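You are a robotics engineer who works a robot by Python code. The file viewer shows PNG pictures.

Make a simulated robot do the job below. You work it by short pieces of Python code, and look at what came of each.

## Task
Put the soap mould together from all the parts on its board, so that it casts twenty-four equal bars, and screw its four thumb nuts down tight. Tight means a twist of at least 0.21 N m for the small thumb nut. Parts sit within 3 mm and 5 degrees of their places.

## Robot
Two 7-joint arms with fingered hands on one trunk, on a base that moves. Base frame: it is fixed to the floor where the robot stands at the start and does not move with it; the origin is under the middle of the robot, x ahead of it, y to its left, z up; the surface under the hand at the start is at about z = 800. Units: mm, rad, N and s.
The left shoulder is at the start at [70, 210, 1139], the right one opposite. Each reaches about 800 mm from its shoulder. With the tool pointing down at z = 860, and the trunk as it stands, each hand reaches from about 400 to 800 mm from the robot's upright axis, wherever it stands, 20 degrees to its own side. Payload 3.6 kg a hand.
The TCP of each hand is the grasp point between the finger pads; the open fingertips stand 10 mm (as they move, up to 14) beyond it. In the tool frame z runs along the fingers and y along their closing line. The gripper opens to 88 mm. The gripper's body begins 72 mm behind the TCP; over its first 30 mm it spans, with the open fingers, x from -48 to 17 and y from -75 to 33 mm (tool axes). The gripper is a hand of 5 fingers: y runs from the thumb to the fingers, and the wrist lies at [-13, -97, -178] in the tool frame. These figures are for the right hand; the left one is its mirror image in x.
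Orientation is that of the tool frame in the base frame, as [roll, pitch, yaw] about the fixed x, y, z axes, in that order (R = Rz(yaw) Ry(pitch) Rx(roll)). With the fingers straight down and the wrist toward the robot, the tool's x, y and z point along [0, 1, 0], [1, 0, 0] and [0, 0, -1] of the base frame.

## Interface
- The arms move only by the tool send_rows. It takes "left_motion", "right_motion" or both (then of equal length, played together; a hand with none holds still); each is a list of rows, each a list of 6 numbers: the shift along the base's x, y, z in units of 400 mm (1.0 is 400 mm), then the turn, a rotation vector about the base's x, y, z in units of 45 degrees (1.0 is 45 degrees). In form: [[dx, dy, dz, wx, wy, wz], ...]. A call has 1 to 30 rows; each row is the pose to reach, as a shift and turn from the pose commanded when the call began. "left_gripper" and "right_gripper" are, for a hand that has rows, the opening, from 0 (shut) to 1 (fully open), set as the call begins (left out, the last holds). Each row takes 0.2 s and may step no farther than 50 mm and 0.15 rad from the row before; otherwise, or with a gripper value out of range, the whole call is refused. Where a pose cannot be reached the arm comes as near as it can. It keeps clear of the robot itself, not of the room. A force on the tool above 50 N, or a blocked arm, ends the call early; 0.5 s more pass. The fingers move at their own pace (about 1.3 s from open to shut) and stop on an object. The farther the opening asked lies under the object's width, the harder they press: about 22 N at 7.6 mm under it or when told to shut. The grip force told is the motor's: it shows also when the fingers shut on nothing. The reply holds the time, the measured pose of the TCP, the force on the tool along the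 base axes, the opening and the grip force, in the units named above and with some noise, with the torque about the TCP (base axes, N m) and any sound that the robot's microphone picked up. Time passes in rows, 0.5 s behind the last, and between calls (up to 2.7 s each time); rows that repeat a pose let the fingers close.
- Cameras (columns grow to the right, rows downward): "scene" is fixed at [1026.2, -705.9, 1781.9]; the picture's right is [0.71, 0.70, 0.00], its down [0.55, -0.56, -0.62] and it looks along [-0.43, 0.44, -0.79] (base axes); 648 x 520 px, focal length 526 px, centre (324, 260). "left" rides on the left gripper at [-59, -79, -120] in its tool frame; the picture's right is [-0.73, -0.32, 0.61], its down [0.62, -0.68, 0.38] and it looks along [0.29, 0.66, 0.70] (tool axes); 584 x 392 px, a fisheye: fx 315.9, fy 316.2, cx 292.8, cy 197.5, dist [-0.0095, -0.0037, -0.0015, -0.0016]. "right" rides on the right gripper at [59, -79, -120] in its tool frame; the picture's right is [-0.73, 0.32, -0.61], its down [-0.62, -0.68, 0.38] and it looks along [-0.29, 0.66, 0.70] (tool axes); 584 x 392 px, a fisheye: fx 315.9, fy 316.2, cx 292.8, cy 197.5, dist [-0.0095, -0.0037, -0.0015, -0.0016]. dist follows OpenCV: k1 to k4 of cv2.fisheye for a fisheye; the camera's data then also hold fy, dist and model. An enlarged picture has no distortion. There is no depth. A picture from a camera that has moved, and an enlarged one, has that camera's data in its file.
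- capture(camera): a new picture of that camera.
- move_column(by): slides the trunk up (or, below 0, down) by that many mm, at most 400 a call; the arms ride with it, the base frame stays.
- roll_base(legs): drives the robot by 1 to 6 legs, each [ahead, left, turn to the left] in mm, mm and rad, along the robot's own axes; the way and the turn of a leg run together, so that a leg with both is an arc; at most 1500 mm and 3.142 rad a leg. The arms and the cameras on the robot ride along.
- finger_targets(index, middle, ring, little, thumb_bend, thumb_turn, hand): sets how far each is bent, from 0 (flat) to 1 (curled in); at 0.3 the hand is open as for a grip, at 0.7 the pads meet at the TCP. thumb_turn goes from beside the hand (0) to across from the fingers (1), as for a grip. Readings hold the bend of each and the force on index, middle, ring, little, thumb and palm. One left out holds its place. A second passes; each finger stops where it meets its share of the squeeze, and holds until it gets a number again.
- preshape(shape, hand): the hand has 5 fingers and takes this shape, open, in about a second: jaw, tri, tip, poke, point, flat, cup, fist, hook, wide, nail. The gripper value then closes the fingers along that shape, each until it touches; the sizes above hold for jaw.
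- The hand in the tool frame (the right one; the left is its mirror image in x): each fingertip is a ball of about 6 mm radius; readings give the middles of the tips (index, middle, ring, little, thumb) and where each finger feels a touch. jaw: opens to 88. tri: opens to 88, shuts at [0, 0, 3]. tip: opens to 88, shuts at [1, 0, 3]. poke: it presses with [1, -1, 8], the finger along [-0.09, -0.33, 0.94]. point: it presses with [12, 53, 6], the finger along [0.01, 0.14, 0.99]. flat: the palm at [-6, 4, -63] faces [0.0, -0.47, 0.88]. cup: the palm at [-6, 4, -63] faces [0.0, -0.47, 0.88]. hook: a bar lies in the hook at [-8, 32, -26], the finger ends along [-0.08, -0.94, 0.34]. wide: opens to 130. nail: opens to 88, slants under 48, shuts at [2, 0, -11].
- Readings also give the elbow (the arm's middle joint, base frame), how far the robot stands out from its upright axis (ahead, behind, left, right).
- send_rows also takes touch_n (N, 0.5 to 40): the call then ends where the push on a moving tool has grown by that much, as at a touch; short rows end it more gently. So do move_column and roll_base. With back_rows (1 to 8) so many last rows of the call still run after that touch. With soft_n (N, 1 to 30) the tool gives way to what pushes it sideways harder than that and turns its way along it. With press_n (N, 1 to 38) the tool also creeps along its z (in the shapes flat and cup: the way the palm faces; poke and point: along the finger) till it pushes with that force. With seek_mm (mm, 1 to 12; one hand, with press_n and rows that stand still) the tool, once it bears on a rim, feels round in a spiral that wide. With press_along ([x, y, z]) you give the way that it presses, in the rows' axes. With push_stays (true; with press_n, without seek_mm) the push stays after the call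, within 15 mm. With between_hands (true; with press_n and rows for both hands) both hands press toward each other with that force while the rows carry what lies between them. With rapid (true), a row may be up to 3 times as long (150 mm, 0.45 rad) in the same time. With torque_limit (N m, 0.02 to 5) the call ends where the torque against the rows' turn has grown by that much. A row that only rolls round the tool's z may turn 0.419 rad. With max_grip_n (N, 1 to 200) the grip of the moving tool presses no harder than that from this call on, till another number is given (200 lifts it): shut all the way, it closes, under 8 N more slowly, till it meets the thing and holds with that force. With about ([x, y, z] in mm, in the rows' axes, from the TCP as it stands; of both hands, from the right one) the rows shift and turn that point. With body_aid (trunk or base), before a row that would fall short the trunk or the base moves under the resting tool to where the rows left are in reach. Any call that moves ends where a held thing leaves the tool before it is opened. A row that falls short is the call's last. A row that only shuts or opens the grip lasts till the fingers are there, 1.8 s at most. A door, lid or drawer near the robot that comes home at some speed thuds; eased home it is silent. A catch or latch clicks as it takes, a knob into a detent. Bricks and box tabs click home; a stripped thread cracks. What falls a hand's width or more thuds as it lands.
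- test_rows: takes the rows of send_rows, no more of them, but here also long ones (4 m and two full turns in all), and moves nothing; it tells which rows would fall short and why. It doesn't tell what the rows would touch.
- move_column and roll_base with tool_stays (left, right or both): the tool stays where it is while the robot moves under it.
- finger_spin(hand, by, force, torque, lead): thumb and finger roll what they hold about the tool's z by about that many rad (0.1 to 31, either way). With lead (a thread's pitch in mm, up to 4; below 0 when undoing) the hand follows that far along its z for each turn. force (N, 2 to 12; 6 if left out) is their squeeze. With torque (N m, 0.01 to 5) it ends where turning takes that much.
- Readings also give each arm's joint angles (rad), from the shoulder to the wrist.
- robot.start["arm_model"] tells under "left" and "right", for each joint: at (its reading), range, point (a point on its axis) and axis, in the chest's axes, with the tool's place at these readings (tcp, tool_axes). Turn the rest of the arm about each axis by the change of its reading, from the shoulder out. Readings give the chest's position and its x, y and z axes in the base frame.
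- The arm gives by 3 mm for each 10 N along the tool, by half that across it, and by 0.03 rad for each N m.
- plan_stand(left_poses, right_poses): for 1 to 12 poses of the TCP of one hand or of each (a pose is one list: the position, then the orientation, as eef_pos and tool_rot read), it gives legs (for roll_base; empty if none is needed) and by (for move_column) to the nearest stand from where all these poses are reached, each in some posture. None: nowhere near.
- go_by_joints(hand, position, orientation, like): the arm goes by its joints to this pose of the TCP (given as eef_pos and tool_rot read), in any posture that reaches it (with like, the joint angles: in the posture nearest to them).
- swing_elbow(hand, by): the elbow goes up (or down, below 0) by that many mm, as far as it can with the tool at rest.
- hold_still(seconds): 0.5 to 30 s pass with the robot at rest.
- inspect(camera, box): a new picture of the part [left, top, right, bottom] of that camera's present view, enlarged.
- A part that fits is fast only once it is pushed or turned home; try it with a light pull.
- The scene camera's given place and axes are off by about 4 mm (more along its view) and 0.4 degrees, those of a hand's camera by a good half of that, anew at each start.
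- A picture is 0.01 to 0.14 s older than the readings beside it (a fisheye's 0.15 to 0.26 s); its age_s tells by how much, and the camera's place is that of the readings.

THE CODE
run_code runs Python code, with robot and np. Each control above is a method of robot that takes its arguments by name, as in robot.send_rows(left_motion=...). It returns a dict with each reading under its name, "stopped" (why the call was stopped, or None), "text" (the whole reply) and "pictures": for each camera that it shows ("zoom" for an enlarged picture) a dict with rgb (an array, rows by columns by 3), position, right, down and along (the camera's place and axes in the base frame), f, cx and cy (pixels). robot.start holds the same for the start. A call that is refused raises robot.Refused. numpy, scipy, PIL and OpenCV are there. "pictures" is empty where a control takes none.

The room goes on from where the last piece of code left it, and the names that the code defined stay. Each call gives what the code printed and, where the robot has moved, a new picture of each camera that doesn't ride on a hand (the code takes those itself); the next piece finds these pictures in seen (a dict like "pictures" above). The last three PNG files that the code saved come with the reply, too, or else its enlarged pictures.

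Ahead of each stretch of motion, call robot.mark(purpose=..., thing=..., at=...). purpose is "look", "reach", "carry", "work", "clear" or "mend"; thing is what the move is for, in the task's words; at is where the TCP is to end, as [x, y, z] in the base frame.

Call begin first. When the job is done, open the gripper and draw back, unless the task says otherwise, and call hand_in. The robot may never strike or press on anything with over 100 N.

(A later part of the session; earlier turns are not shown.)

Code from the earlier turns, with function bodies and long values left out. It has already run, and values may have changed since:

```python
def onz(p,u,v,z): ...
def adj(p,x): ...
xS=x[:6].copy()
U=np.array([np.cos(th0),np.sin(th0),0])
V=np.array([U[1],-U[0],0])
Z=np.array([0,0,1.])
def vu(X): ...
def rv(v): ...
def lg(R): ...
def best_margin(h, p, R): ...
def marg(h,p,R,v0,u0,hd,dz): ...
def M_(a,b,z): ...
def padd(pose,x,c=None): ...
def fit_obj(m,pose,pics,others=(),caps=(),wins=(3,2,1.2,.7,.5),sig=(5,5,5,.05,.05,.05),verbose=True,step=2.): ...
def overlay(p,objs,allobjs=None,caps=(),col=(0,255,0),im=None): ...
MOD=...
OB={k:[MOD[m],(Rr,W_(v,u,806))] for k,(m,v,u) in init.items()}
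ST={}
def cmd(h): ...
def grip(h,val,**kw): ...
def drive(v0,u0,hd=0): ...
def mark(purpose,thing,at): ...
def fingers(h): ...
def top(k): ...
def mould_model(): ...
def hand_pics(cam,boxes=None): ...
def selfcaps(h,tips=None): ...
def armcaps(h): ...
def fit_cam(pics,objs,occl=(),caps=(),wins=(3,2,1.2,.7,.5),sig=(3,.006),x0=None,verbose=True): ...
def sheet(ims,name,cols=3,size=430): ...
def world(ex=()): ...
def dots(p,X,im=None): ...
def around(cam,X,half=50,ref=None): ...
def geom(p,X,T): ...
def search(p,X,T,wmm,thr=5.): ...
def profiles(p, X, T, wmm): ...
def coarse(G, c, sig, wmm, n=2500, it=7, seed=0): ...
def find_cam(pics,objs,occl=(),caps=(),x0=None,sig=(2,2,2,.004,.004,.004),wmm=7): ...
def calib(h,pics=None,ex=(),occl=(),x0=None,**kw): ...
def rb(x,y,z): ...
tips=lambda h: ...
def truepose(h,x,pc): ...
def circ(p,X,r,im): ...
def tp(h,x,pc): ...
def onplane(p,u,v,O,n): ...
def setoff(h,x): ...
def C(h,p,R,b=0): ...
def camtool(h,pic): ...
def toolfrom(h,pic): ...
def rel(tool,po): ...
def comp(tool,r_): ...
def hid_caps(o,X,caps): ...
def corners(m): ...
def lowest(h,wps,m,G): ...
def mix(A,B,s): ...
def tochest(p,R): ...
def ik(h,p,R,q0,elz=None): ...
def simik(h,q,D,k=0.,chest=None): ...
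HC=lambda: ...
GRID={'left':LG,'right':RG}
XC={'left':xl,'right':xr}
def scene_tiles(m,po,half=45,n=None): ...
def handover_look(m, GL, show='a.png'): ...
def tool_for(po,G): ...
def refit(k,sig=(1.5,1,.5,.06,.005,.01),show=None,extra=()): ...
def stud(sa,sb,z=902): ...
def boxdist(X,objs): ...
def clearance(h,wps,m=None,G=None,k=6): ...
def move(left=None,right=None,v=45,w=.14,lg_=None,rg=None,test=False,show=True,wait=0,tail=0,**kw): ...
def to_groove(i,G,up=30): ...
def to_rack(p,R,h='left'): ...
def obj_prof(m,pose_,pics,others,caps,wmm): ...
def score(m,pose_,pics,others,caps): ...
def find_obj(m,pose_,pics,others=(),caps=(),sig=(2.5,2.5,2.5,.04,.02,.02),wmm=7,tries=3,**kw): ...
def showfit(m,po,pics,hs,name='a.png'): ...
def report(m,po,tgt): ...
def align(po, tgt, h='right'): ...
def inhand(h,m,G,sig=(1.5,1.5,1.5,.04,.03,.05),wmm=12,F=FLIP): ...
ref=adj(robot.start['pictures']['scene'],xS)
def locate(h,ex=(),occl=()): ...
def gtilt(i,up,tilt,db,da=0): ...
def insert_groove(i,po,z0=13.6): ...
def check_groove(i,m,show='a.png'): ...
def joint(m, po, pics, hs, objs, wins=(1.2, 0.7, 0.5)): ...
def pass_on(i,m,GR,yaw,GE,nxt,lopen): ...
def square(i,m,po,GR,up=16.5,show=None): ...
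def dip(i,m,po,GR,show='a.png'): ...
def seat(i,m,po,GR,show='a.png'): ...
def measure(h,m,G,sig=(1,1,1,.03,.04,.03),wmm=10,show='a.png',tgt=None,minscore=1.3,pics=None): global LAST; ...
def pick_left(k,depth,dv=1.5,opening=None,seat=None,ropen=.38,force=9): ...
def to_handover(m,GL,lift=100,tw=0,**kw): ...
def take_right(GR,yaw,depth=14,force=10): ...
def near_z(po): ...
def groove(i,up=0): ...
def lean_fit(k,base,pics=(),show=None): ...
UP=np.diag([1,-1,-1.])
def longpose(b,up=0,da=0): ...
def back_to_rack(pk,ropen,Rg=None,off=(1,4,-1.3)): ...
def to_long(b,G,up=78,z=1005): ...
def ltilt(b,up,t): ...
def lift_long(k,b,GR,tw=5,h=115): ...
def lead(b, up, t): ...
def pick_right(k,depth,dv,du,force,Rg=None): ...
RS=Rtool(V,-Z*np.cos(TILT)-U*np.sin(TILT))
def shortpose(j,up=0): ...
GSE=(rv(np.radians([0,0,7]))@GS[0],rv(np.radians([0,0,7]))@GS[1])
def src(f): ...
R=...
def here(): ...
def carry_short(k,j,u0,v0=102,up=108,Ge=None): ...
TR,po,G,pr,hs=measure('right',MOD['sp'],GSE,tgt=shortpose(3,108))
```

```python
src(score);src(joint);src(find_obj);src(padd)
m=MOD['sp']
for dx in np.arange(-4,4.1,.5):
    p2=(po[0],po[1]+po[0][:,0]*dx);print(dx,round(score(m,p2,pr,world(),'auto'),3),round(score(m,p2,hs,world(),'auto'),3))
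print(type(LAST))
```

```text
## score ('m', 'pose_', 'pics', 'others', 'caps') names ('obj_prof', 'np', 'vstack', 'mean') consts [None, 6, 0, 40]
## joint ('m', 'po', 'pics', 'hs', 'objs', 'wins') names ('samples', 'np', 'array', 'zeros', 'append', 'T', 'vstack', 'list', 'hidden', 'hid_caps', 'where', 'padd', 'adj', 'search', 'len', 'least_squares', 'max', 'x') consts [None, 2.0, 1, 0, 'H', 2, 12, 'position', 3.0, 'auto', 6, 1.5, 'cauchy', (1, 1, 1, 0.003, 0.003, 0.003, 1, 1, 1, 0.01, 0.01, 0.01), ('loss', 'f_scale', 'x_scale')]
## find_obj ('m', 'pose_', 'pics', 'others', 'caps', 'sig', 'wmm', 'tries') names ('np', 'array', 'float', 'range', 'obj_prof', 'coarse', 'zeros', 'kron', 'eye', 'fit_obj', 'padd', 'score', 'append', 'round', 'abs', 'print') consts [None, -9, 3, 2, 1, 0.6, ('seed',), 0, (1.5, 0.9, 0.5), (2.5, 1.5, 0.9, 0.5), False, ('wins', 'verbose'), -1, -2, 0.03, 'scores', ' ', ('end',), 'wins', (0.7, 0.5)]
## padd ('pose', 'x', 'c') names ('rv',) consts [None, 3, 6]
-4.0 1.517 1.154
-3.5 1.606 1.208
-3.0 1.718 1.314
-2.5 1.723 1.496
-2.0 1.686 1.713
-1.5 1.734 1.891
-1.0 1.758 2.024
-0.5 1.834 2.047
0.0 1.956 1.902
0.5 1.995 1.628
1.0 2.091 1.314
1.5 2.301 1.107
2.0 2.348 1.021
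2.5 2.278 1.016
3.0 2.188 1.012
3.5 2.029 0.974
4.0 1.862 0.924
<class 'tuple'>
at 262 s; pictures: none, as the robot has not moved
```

```python
print([type(x) for x in LAST])
out=joint(m,po,pr,hs,world());print([type(x) for x in out])
def polish(h,m,po,pics,hs,tgt=None,show='a.png',starts=((0,0),(2,-2.5),(-2,2.5),(2,0),(-2,0),(0,-2),(0,2))):
    best=None
    for dx,dz in starts:
        p2=(po[0],po[1]+po[0][:,0]*dx+Z*dz)
        p2=fit_obj(m,p2,list(pics)+list(hs),world(),'auto',wins=(1.5,1,.7,.5),verbose=False)
        s=(score(m,p2,pics,world(),'auto'),score(m,p2,hs,world(),'auto'))
        if best is None or sum(s)>sum(best[0]): best=(s,p2)
    po=best[1];T_=toolfrom(h,pics[0]);G=rel(T_,po)
    print('polish',np.round(best[0],2),'in hand',G[1],np.degrees(lg(G[0]@UP)))
    if tgt is not None: report(m,po,tgt)
    if show: showfit(m,po,pics,hs,show)
    return po,G
po,G=polish('right',m,po,pr,hs,shortpose(3,108))
```

```text
[<class 'tuple'>, <class 'tuple'>, <class 'tuple'>, <class 'list'>, <class 'list'>]
[<class 'numpy.ndarray'>, <class 'tuple'>]
polish [1.94 2.03] in hand [ 3.366 -2.807 45.203] [1.321 9.912 6.487]
lower corners off (a,b,z): [-1.53, -1.74, 3.5] [-3.18, -1.72, 1.68] rot [-0.44, -1.73, 0.38]
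at 262 s; pictures: a.png
```

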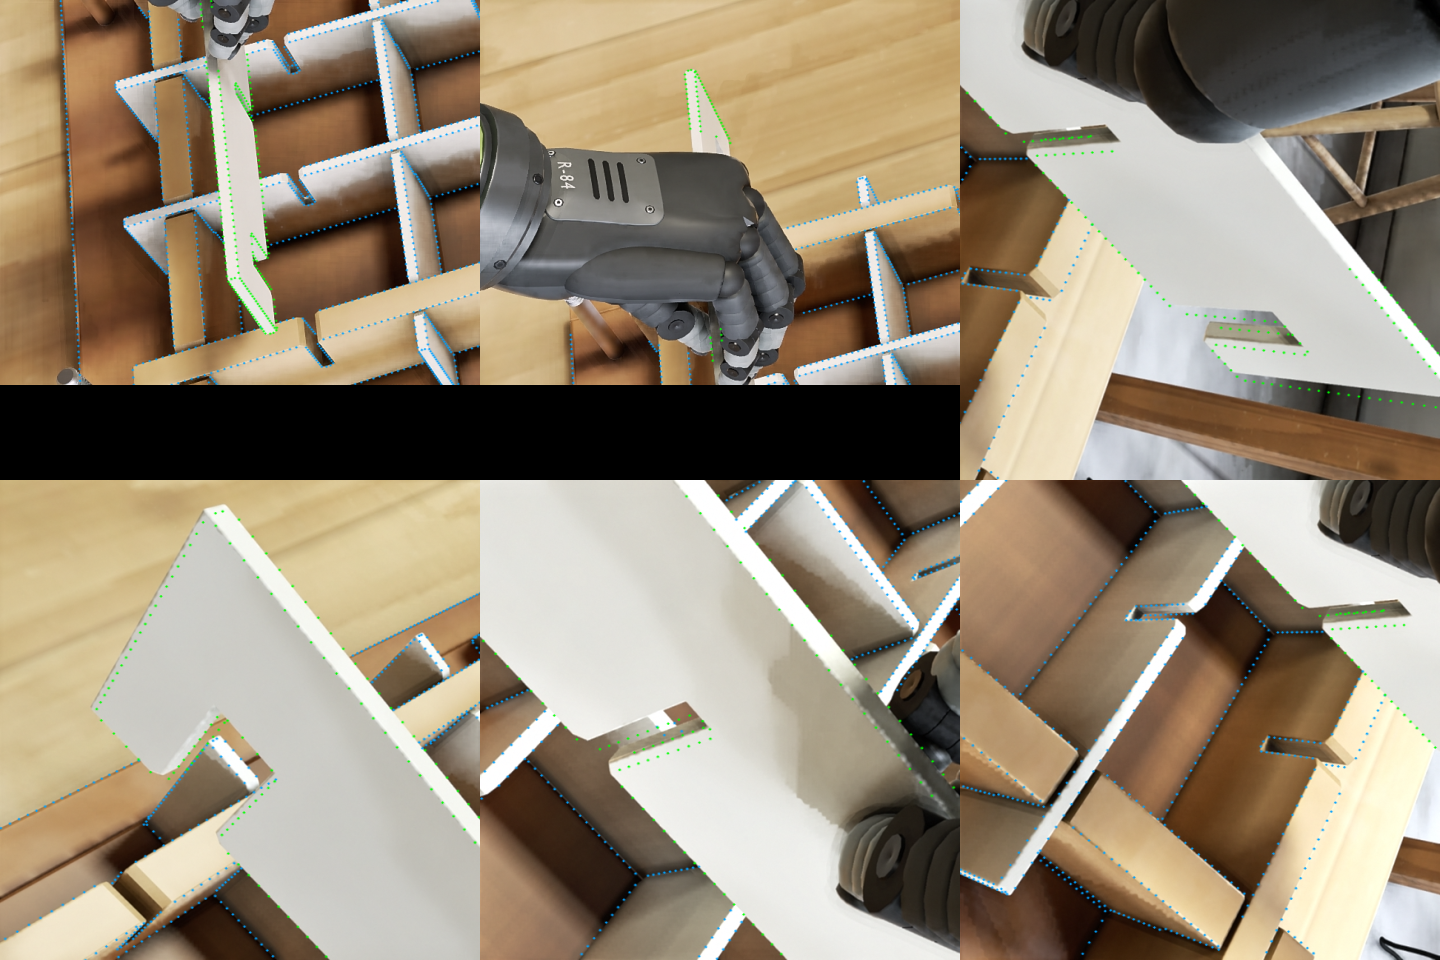

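```python
p2=fit_obj(m,(po[0],po[1]+po[0][:,0]*2),pr,world(),'auto',wins=(1.5,1,.7,.5));G2=rel(toolfrom('right',pr[0]),p2);print(G2[1],np.degrees(lg(G2[0]@UP)),score(m,p2,pr,world(),'auto'));report(m,p2,shortpose(3,108))
sheet([overlay(q,world(),world()+[(m,p2)],'auto') for q in pr],'a.png',3,600)
```

```text
fit n 690 med 0.05 d [1.0, 0.55, -1.37] [-0.31, 0.23, 0.04]
[ 4.897 -1.868 46.313] [1.694 9.998 6.411] 2.8383474
lower corners off (a,b,z): [-0.69, -3.15, 1.98] [-2.52, -3.13, 0.43] rot [-0.38, -2.11, 0.42]
at 262 s; pictures: none, as the robot has not moved
```

View a.png

```text
The path a.png is not an absolute path, it should start with `/`. Maybe you meant /a.png?
```

```python
sheet([overlay(q,world(),world()+[(m,p2)],'auto') for q in pr],'b.png',3,560)
```

```text
at 262 s; pictures: none, as the robot has not moved
```

```python
ims=[overlay(q,world(),world()+[(m,p2)],'auto') for q in pr]
sheet(ims[:6],'a.png',3,500);sheet(ims[6:],'b.png',3,500)
```

```text
at 262 s; pictures: a.png, b.png
```

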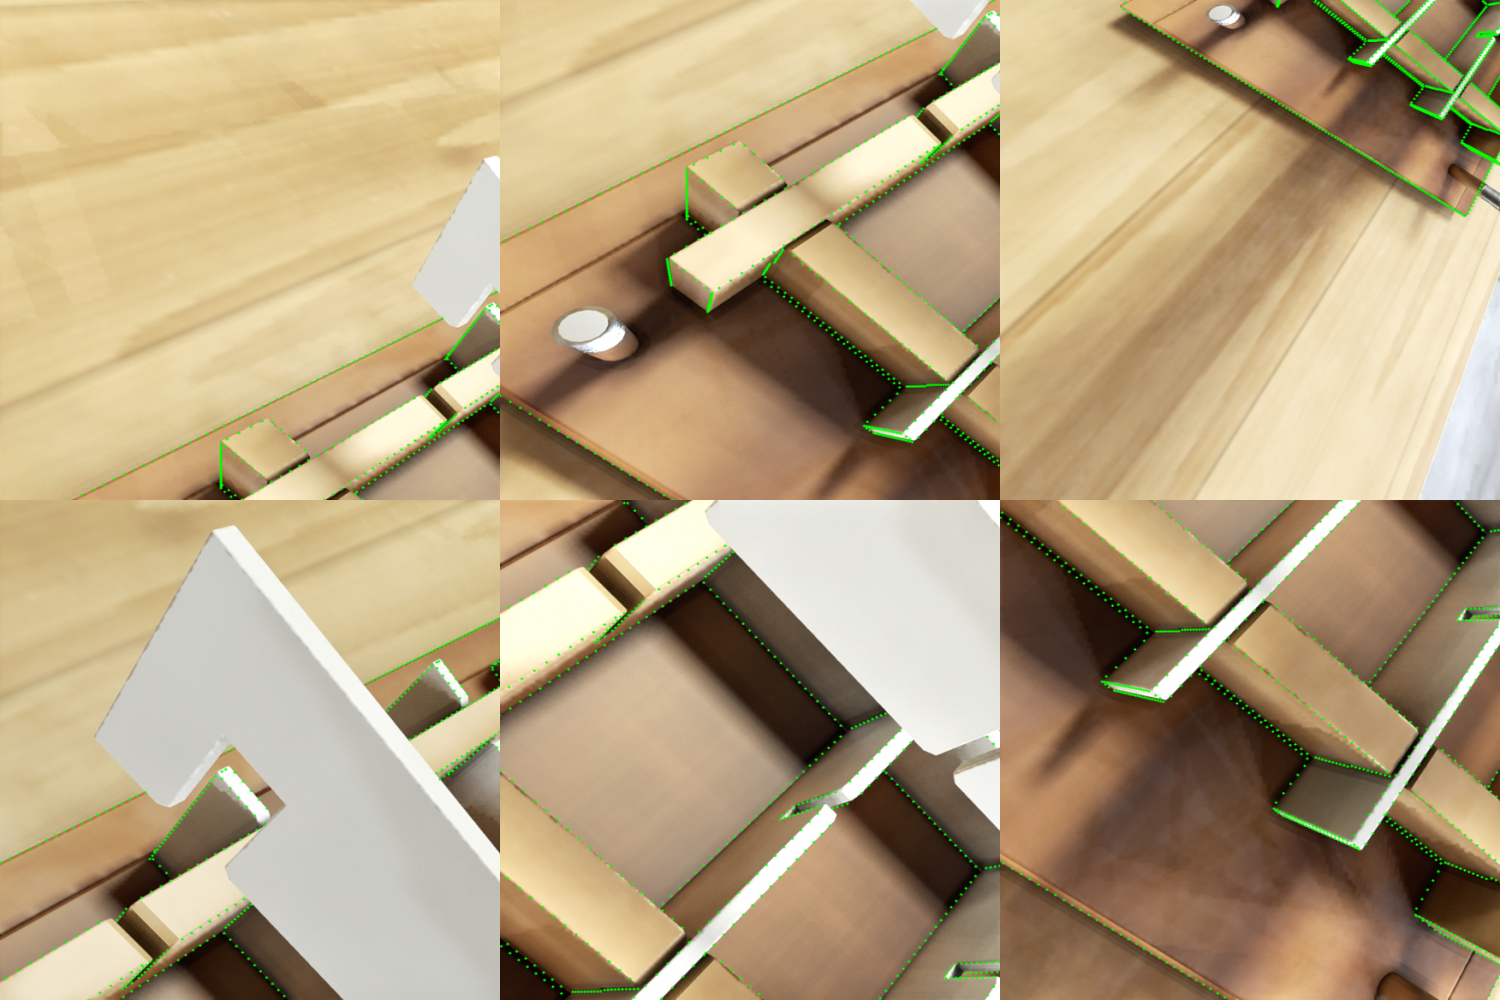

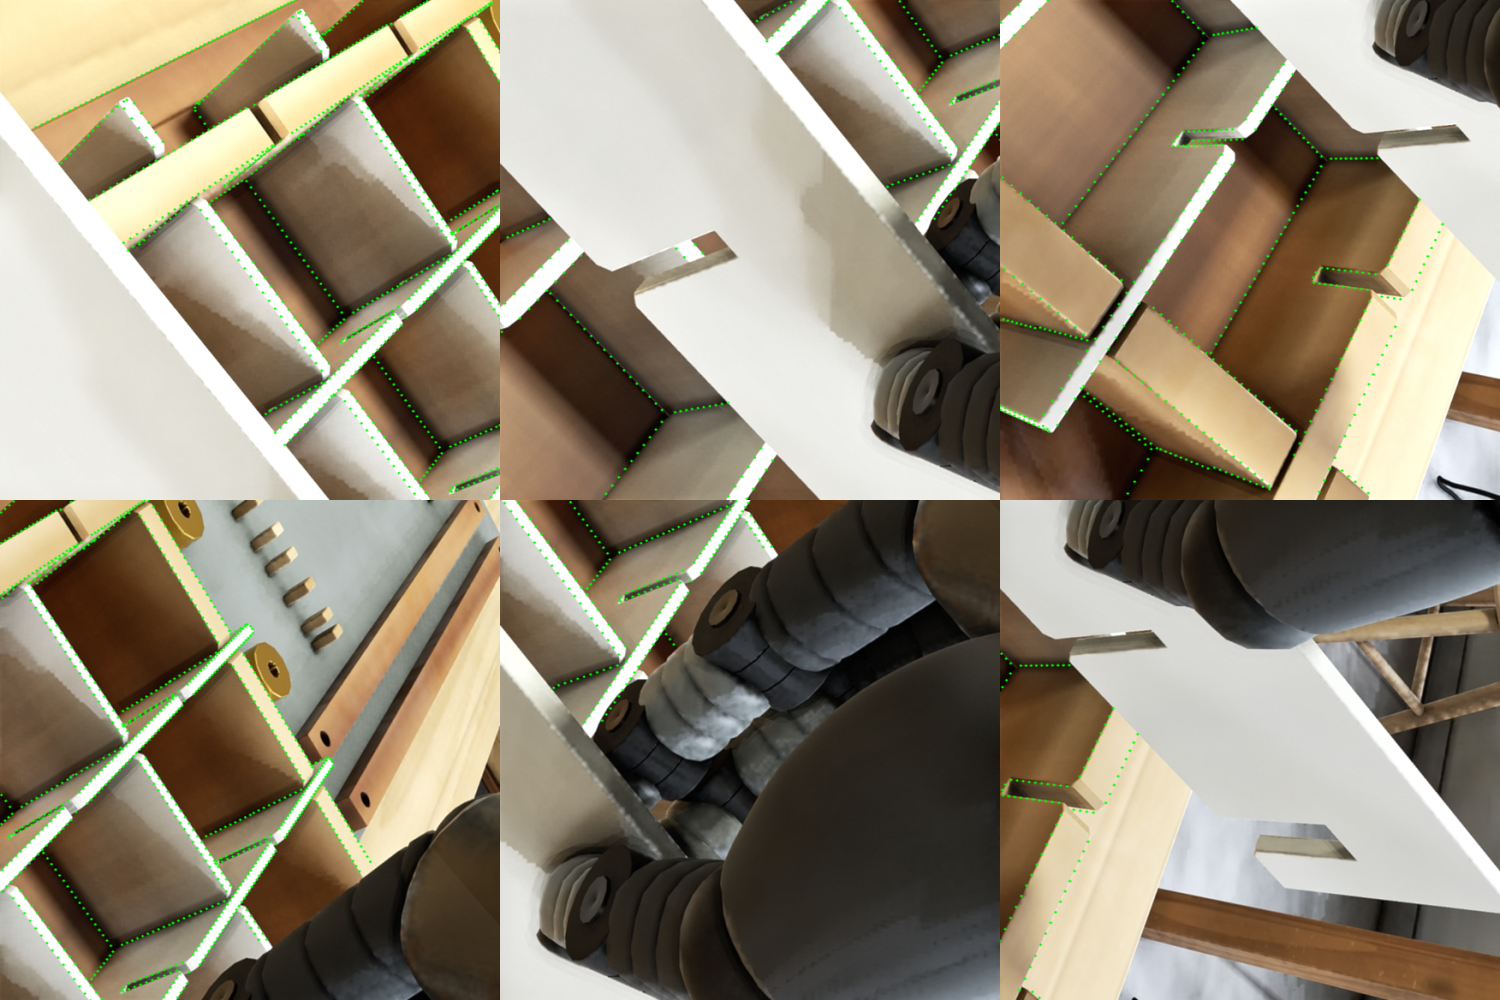

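```python
TR,po,G,pr,hs=measure('right',MOD['sp'],G2,tgt=shortpose(3,108))
```

```text
cam n 3764 med 0.12 [-2.4, 0.29, -2.88] [-0.18, -0.53, 0.16]
scores [1.95, 1.95] fit n 752 med 0.05 d [0.01, -0.01, 0.0] [-0.0, -0.0, -0.0]
scores [1.95, 1.95] fit n 807 med 0.07 d [0.01, -0.0, -0.01] [0.01, 0.0, 0.0]
joint [ 0.09  -0.086 -0.009] [ 0.03   0.05  -0.115] score 1.87 1.95 | tool vu [ 757.759 -360.882  978.014] off [-1.17   0.317 -2.286] | in hand [ 3.409 -2.713 45.298] [1.272 9.918 6.505]
lower corners off (a,b,z): [-1.46, -1.79, 3.41] [-3.06, -1.77, 1.6] rot [-0.44, -1.68, 0.37]
at 262 s; pictures: a.png
```

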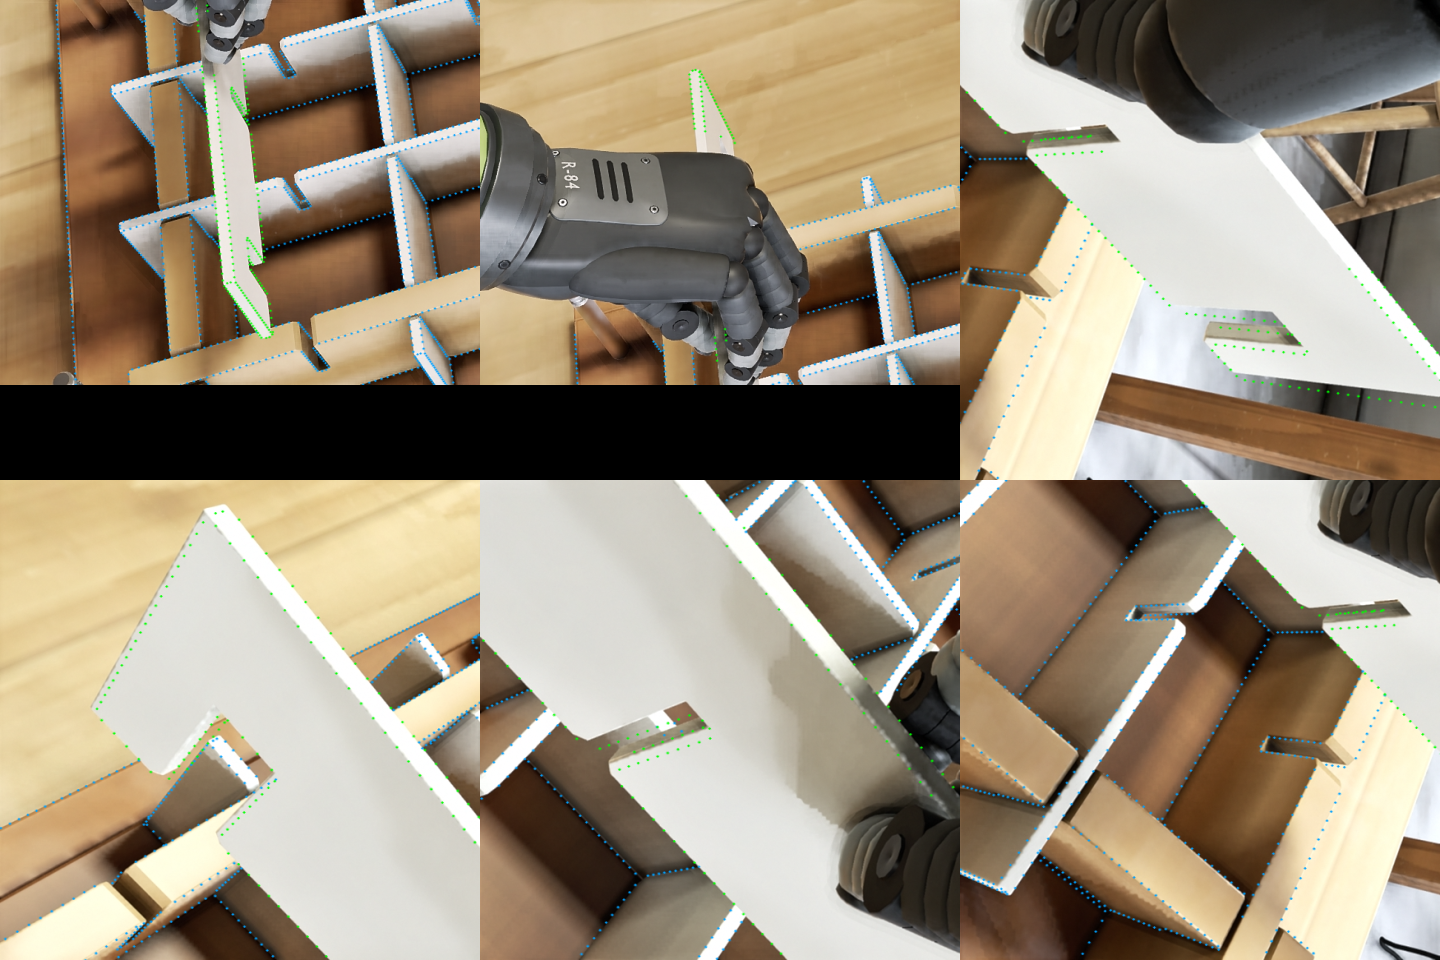

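```python
G=G2;po=comp(TR,G);report(m,po,shortpose(3,108))
w=align(po,shortpose(3,64))
r=move(right=[w],v=18,tail=1,show=False);print(r['stopped'],ST['right_force'])
TR,po,G,pr,hs=measure('right',MOD['sp'],G,tgt=shortpose(3,64))
```

```text
lower corners off (a,b,z): [-0.69, -3.16, 2.01] [-2.51, -3.14, 0.43] rot [-0.39, -2.11, 0.42]
None [-0.8, -0.7, -1.1]
cam n 2826 med 0.10 [-0.9, -1.99, -3.73] [-0.1, -0.52, 0.09]
scores [2.96, 2.96] fit n 1039 med 0.05 d [-0.01, 0.01, 0.0] [0.0, 0.0, 0.0]
joint [-0.034  0.096  0.037] [0.016 0.021 0.066] score 2.45 3.22 | tool vu [ 761.955 -361.742  932.612] off [-0.84  -0.636 -2.543] | in hand [ 5.035 -1.584 46.989] [2.075 9.961 6.487]
lower corners off (a,b,z): [-0.65, 0.89, -0.28] [-0.12, 0.9, -1.57] rot [-0.31, -0.36, -0.13]
at 264 s; pictures: scene, a.png
```

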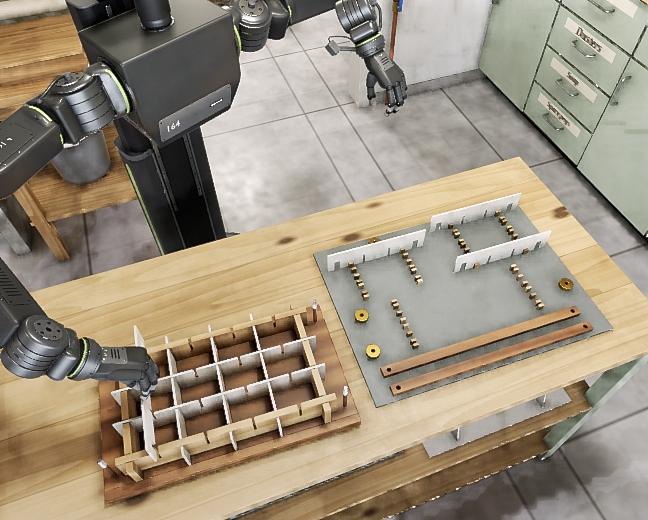

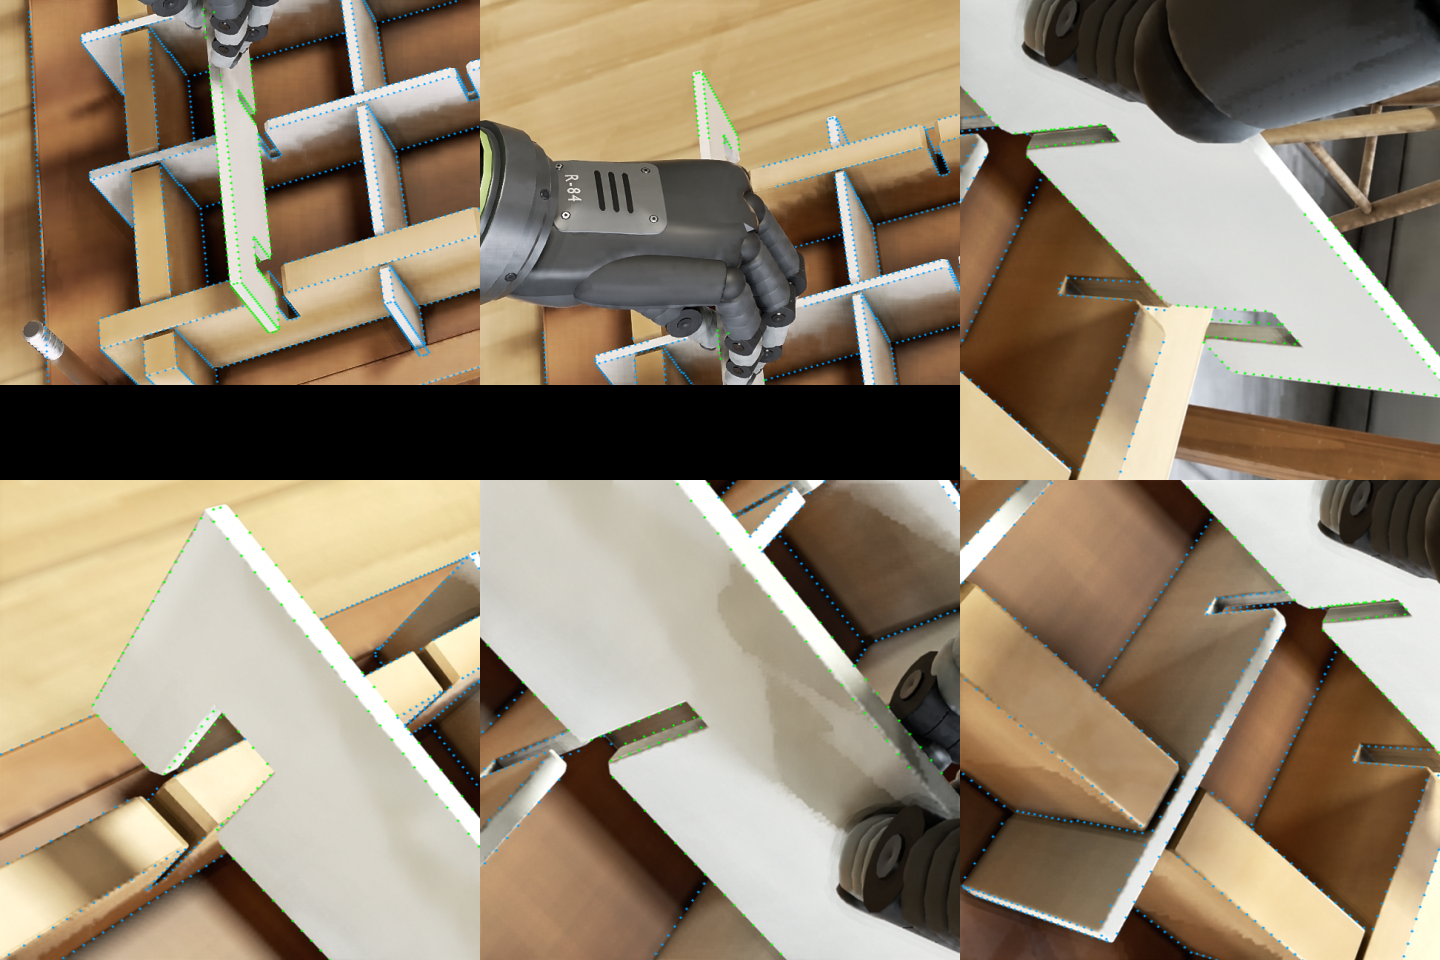

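```python
def down_to(j,up,via=None,tn=6,v=9):
    w=[align(po,shortpose(j,u_))+(2,) for u_ in ([via] if via else [])]+[align(po,shortpose(j,up))]
    r=move(right=w,v=v,tail=1,show=False,touch_n=tn);print(r['stopped'],ST['right_force'],ST['right_wrist_torque']);fingers('right');return r
r=down_to(3,34,59)
TR,po,G,pr,hs=measure('right',MOD['sp'],G,tgt=shortpose(3,34))
```

```text
None [-0.4, 0.4, -0.5] [0.0, 0.04, 0.0]
right [[4.5, 5.1, 2.6], [-9.4, 4.9, 1.6], [-23.1, 3.1, -0.7], [-36.6, 1.7, -10.1], [0.2, -7.2, 2.7]] [4.3, 1.8, 1.2, 0.0, 7.6, 0.1] [0.7, 0.71, 0.71, 0.72, 0.69, 1.0]
cam n 2303 med 0.08 [-2.09, -0.81, -4.21] [-0.07, -0.39, 0.09]
scores [2.37, 2.37] fit n 834 med 0.05 d [0.0, -0.0, 0.0] [-0.0, 0.0, 0.0]
joint [ 0.003 -0.04   0.016] [ 0.005  0.009 -0.031] score 2.42 2.35 | tool vu [ 760.384 -360.62   903.76 ] off [-1.211  0.698 -2.341] | in hand [ 5.251 -2.061 46.497] [ 2.242 10.145  6.384]
lower corners off (a,b,z): [0.32, -1.43, -0.34] [0.36, -1.43, 1.58] rot [0.46, -0.36, -0.01]
at 266 s; pictures: scene, a.png
```

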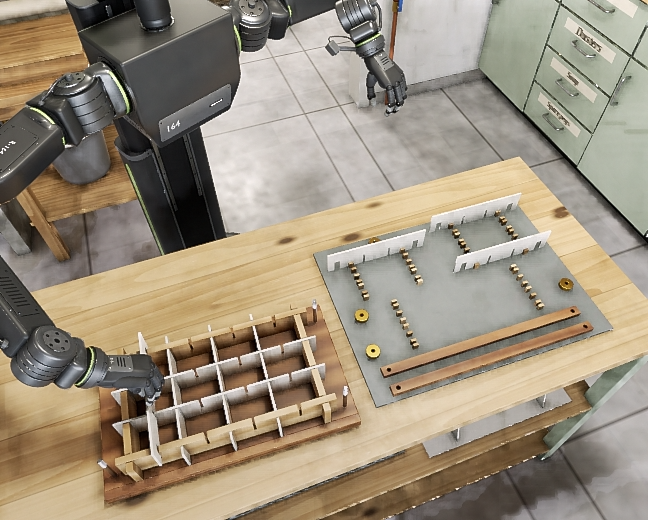

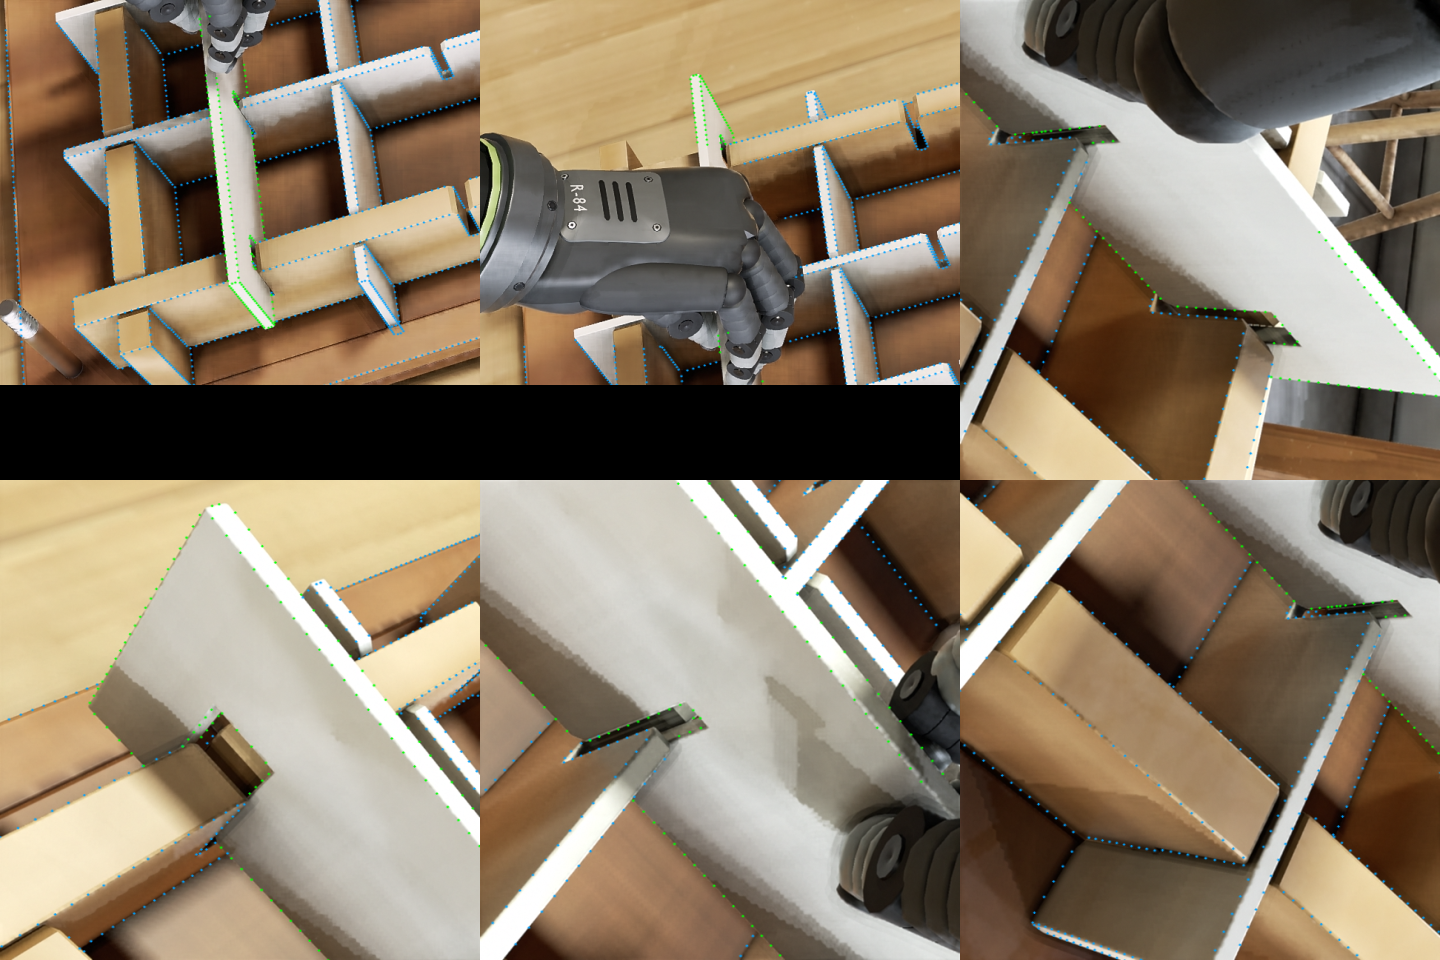

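```python
def half(po,tgt,f=.6):
    # pose that is only the share f of the way from tgt to the measured one (small corrections overshoot)
    d=po[1]-tgt[1];dz=Z*(d@Z)
    return rv(lg(po[0]@tgt[0].T)*f)@tgt[0],tgt[1]+(d-dz)*f+dz
po=half(po,shortpose(3,34),.65)
r=down_to(3,-1,29,tn=6)
TR,po,G,pr,hs=measure('right',MOD['sp'],G,tgt=shortpose(3,0))
```

```text
None [-0.5, -1.5, 1.2] [-0.01, 0.02, 0.01]
right [[4.5, 5.1, 2.6], [-9.4, 4.9, 1.6], [-23.1, 3.1, -0.7], [-36.6, 1.7, -10.1], [0.2, -7.2, 2.7]] [4.3, 1.4, 1.3, 0.0, 8.4, 0.0] [0.7, 0.71, 0.71, 0.72, 0.69, 1.0]
cam n 1695 med 0.07 [-1.95, -1.15, -0.59] [-0.04, -0.37, 0.02]
scores [2.61, 2.61] fit n 684 med 0.06 d [-0.0, 0.0, 0.0] [0.0, -0.0, -0.0]
joint [ 0.073 -0.019 -0.005] [-0.053  0.039 -0.049] score 2.47 2.68 | tool vu [ 761.007 -360.775  870.486] off [-1.137  0.964  0.022] | in hand [ 4.459 -2.029 46.844] [2.287 9.302 6.309]
lower corners off (a,b,z): [0.88, 0.03, 1.96] [0.52, 0.04, 0.33] rot [-0.39, 0.09, 0.09]
at 268 s; pictures: scene, a.png
```

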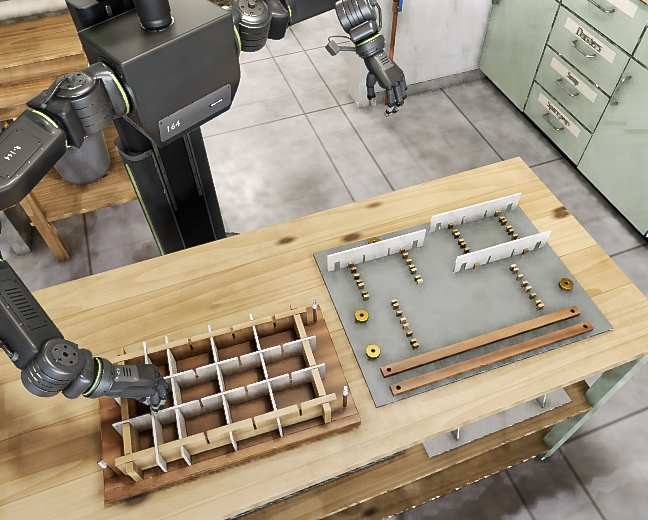

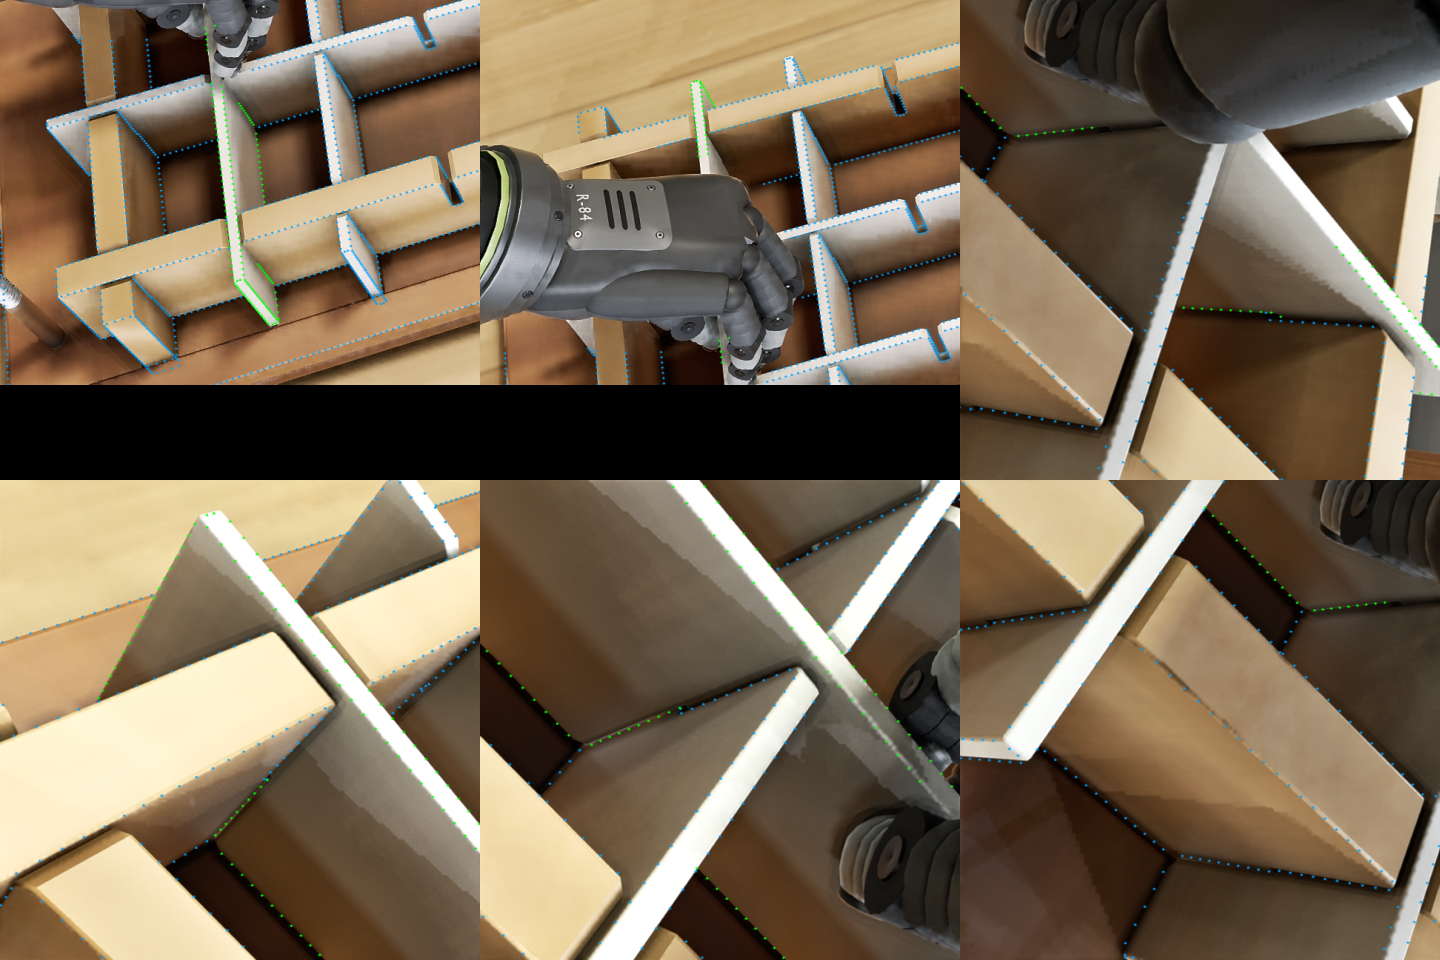

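```python
def to_rack(pk,u0,ropen=.22,Rg=None,v0=102,off=(1,3.4,-2),zc=935,hov=26):
    Rg=RS if Rg is None else Rg;p,R=cmd('right');h=here();hv=pk-np.array(off)
    pre=np.r_[(hv+U*(h[1]-u0)+V*(h[0]-v0))[:2],zc]
    w=[(np.r_[p[:2],zc+5],R,35),(pre,Rg)];print(clearance('right',w,k=10))
    assert move(right=w,test=True)
    r=move(right=w,rg=ropen,wait=2,show=False);print(r['stopped'],ST['right_joint angles'])
    if r['stopped']: raise RuntimeError('stopped')
    drive(v0,u0)
    r=move(right=[(hv+Z*hov,Rg)],v=25,tail=1);fingers('right');return locate('right')
OB['S3']=[MOD['sp'],shortpose(3,0)]
pk=top('A1')-Z*8+V*1.8+U*4
print([(u0,round(float(marg('right',pk,RS,102,u0,0,0)[0]),2),round(float(marg('right',pk+Z*100,RS,102,u0,0,0)[0]),2)) for u0 in (-50,0,30,60,100)])
```

```text
[(-50, -0.01, 0.0), (0, 0.25, 0.3), (30, 0.27, 0.33), (60, 0.42, 0.5), (100, 0.42, 0.55)]
at 268 s; pictures: none, as the robot has not moved
```

```python
mark('reach','short divider',pk)
TR,pr=to_rack(pk,30)
refit('A1',extra=pr)
q1=around('scene',M_(-110,0,860),70,ref);sheet([overlay(q1,[tuple(OB['S3'])],world(),'auto')],'a.png',1,700)
```

```text
[0, 0, 6, 15, 24, 39, 47, 51, 49, 50, 68]
15 rows: ['every row is in reach']
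None [2.016, 0.211, -2.201, 1.998, 1.306, -1.421, 2.173]
t 275.6 stop None
 l vu [ 334.102  479.335 1060.3  ] F [0.2, 0.2, 0.3] T [0.03, -0.03, 0.0] w 33.0 g 0.0
 r vu [546.703 172.426 934.8  ] F [-0.9, 1.0, 0.6] T [-0.01, -0.01, -0.05] w 17.9 g 0.0
[103.6, -16.1, -0.004] [99.793 32.148  0.   ]
t 276.8 stop None
 l vu [ 332.356  479.912 1060.7  ] F [0.5, 0.0, -0.3] T [0.03, 0.0, 0.01] w 33.0 g 0.1
 r vu [549.166 170.866 883.5  ] F [-0.4, -0.4, -0.3] T [-0.01, -0.04, 0.0] w 17.9 g 0.0
right [[5.6, 14.3, 3.5], [-9.1, 15.5, 4.5], [-23.6, 16.7, 0.6], [-36.1, 17.5, -9.2], [1.0, -16.0, 3.5]] [0.0, 0.1, 0.1, 0.1, 0.1, 0.0] [0.61, 0.61, 0.61, 0.61, 0.63, 1.0]
cam n 645 med 0.04 [0.93, 2.06, 0.3] [0.02, 0.38, 0.19]
right true vu [548.002 172.649 882.622] off [-0.227  2.046  0.975] [-0.091  0.27   0.246]
scores [2.27, 2.27] fit n 1408 med 0.04 d [-0.0, 0.0, -0.0] [0.0, 0.0, -0.0]
A1 foot [546.567 170.501 805.613] top [546.7   170.429 861.613] rot [ 0.011 -0.014  0.003]
at 277 s; pictures: scene, a.png
```

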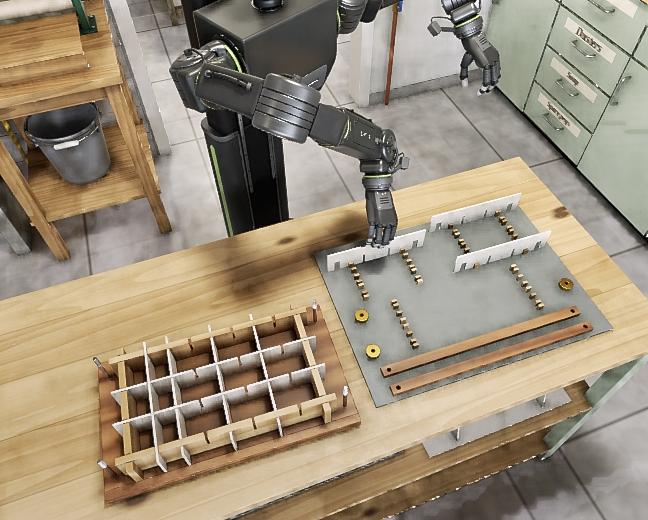

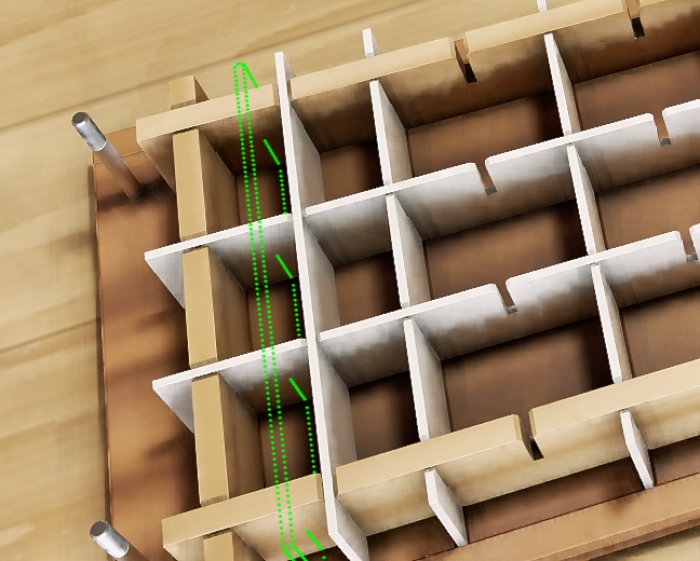

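```python
def sview(X,half): return adj(around('scene',X,half,ref),xS)
q1=sview(M_(-110,0,860),70);sheet([overlay(q1,[tuple(OB['S3'])],world(),'auto')],'a.png',1,700)
G=pick_right('A1',8,1.8,4,8,Rg=RS)
```

```text
[0.4, 0.0, 0.4] [0.1, 0.0, 0.1, 0.1, 0.1, 0.0]
t 280.0 stop None
 l vu [ 332.356  479.912 1060.7  ] F [-0.4, 0.0, 0.5] T [0.02, 0.0, 0.02] w 33.0 g 0.2
 r vu [549.476 172.253 853.4  ] F [-0.4, 0.3, 0.0] T [-0.04, 0.05, 0.08] w 0.3 g 8.2
right [[4.3, 4.7, 3.2], [-9.3, 4.6, 3.3], [-22.8, 5.1, 1.3], [-36.5, 2.2, -9.7], [-0.2, -6.8, 2.8]] [2.8, 1.6, 2.5, 0.5, 8.0, 0.0] [0.7, 0.7, 0.7, 0.71, 0.7, 1.0]
cam n 50 med 0.05 [-1.87, 2.55, -1.44] [-0.09, 0.16, 0.45]
right true vu [548.531 174.99  850.967] off [ 0.053  2.534 -1.671] [-0.014  0.225  0.725]
scores [2.16, 2.16] fit n 1161 med 0.04 d [0.0, -0.0, 0.0] [-0.0, -0.0, 0.0]
A1 foot [546.583 170.107 806.132] top [548.59  170.129 862.096] rot [ 0.773  1.758 -0.121]
[ 2.922 -1.992 45.004] [2.104 9.893 0.409]
at 280 s; pictures: scene, a.png
```

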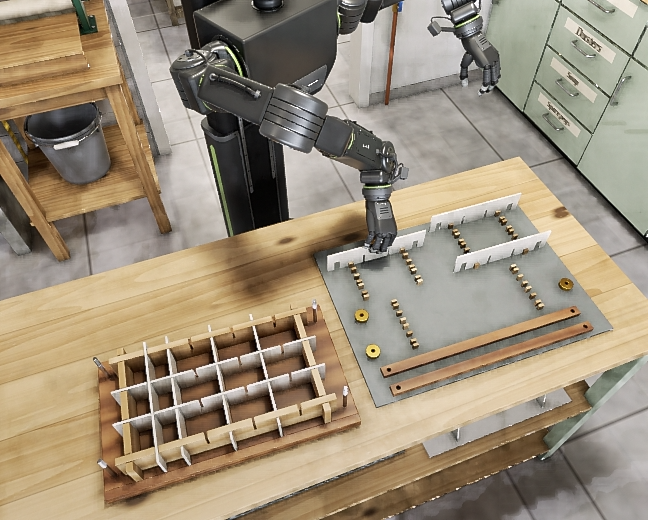

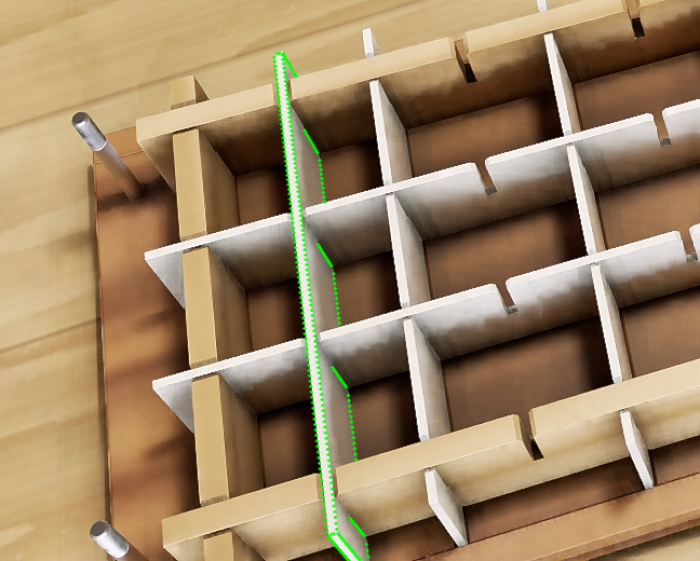

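```python
def inhand(h,m,G,occl=True):
    pics=[adj(q,XC[h]) for q in hand_pics(h,GRID[h])];T_=toolfrom(h,pics[0]);best=None
    for dx in (0,-2,2):
        p0=comp(T_,G);p0=(p0[0],p0[1]+p0[0][:,0]*dx)
        p2=find_obj(m,p0,pics,(),'auto',sig=(1.5,1.5,1.5,.04,.04,.06),wmm=10,tries=2);s=score(m,p2,pics,(),'auto')
        if best is None or s>best[0]: best=(s,p2)
    G=rel(T_,best[1]);print('in hand',round(float(best[0]),2),G[1],np.degrees(lg(G[0]@UP)));return G,best[0]
Ge=(GSE[0],np.array([4.3,-1.7,45.5]))
carry_short('A1',2,-140,Ge=Ge)
G,s=inhand('right',MOD['sp'],Ge)
TR,po,G_,pr,hs=measure('right',MOD['sp'],G,tgt=shortpose(2,108))
```

```text
[55, 55, 56, 56, 56, 56, 56, 55, 55, 54, 54, 53, 52, 52, 51, 50, 50, 50, 50, 50, 51, 53, 56, 67, 78, 89, 56, 22, 30, 27, 53]
16 rows: ['every row is in reach']
t 284.5 stop None
 l vu [ 333.301  477.142 1060.3  ] F [-0.1, 0.0, -0.3] T [0.0, -0.01, 0.05] w 33.0 g 0.1
 r vu [ 759.993 -101.343  979.2  ] F [0.4, 0.3, -0.7] T [-0.03, 0.02, 0.05] w 0.7 g 7.9
right [[4.9, 5.5, 2.6], [-9.3, 4.6, 3.3], [-23.2, 3.2, 0.0], [-36.5, 2.2, -9.7], [-0.2, -7.2, 2.1]] [4.8, 0.6, 1.8, 0.0, 7.2, 0.0] [0.7, 0.7, 0.71, 0.71, 0.69, 1.0]
[1.854, 1.265, -1.97, 1.396, 2.22, -1.068, -1.332]
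t 286.7 stop None
 l vu [ 335.858  309.084 1060.5  ] F [0.2, 0.2, 0.4] T [-0.02, 0.02, -0.03] w 33.0 g 0.0
 r vu [ 764.341 -270.515  979.   ] F [0.7, 0.5, -0.2] T [0.01, -0.02, 0.01] w 0.7 g 8.4
[28.7, -174.9, -0.001] [ 104.199 -143.374    0.   ]
scores [2.74, 2.74] fit n 611 med 0.03 d [-0.03, -0.04, 0.07] [0.05, 0.01, 0.02]
scores [2.74, 2.74] fit n 610 med 0.03 d [-0.02, -0.03, 0.05] [0.04, 0.01, 0.02]
scores [2.74, 2.74] fit n 611 med 0.03 d [-0.02, -0.03, 0.04] [0.03, 0.01, 0.02]
in hand 2.73 [ 3.204 -0.925 44.021] [ 0.975 10.217  9.346]
cam n 4204 med 0.11 [-2.84, -3.2, -3.88] [0.15, -0.4, 0.14]
scores [2.23, 2.23] fit n 824 med 0.05 d [0.02, -0.01, 0.0] [-0.0, -0.0, -0.0]
joint [-0.514  0.169 -0.331] [-0.116  0.055 -0.117] score 1.93 2.39 | tool vu [ 763.475 -273.038  976.49 ] off [-1.907 -1.866 -2.51 ] | in hand [ 2.659 -0.011 45.918] [ 1.654 10.174  9.369]
lower corners off (a,b,z): [-1.24, 2.67, 1.5] [8.77, 2.9, -0.53] rot [-0.45, -1.93, -2.42]
at 287 s; pictures: scene, a.png
```

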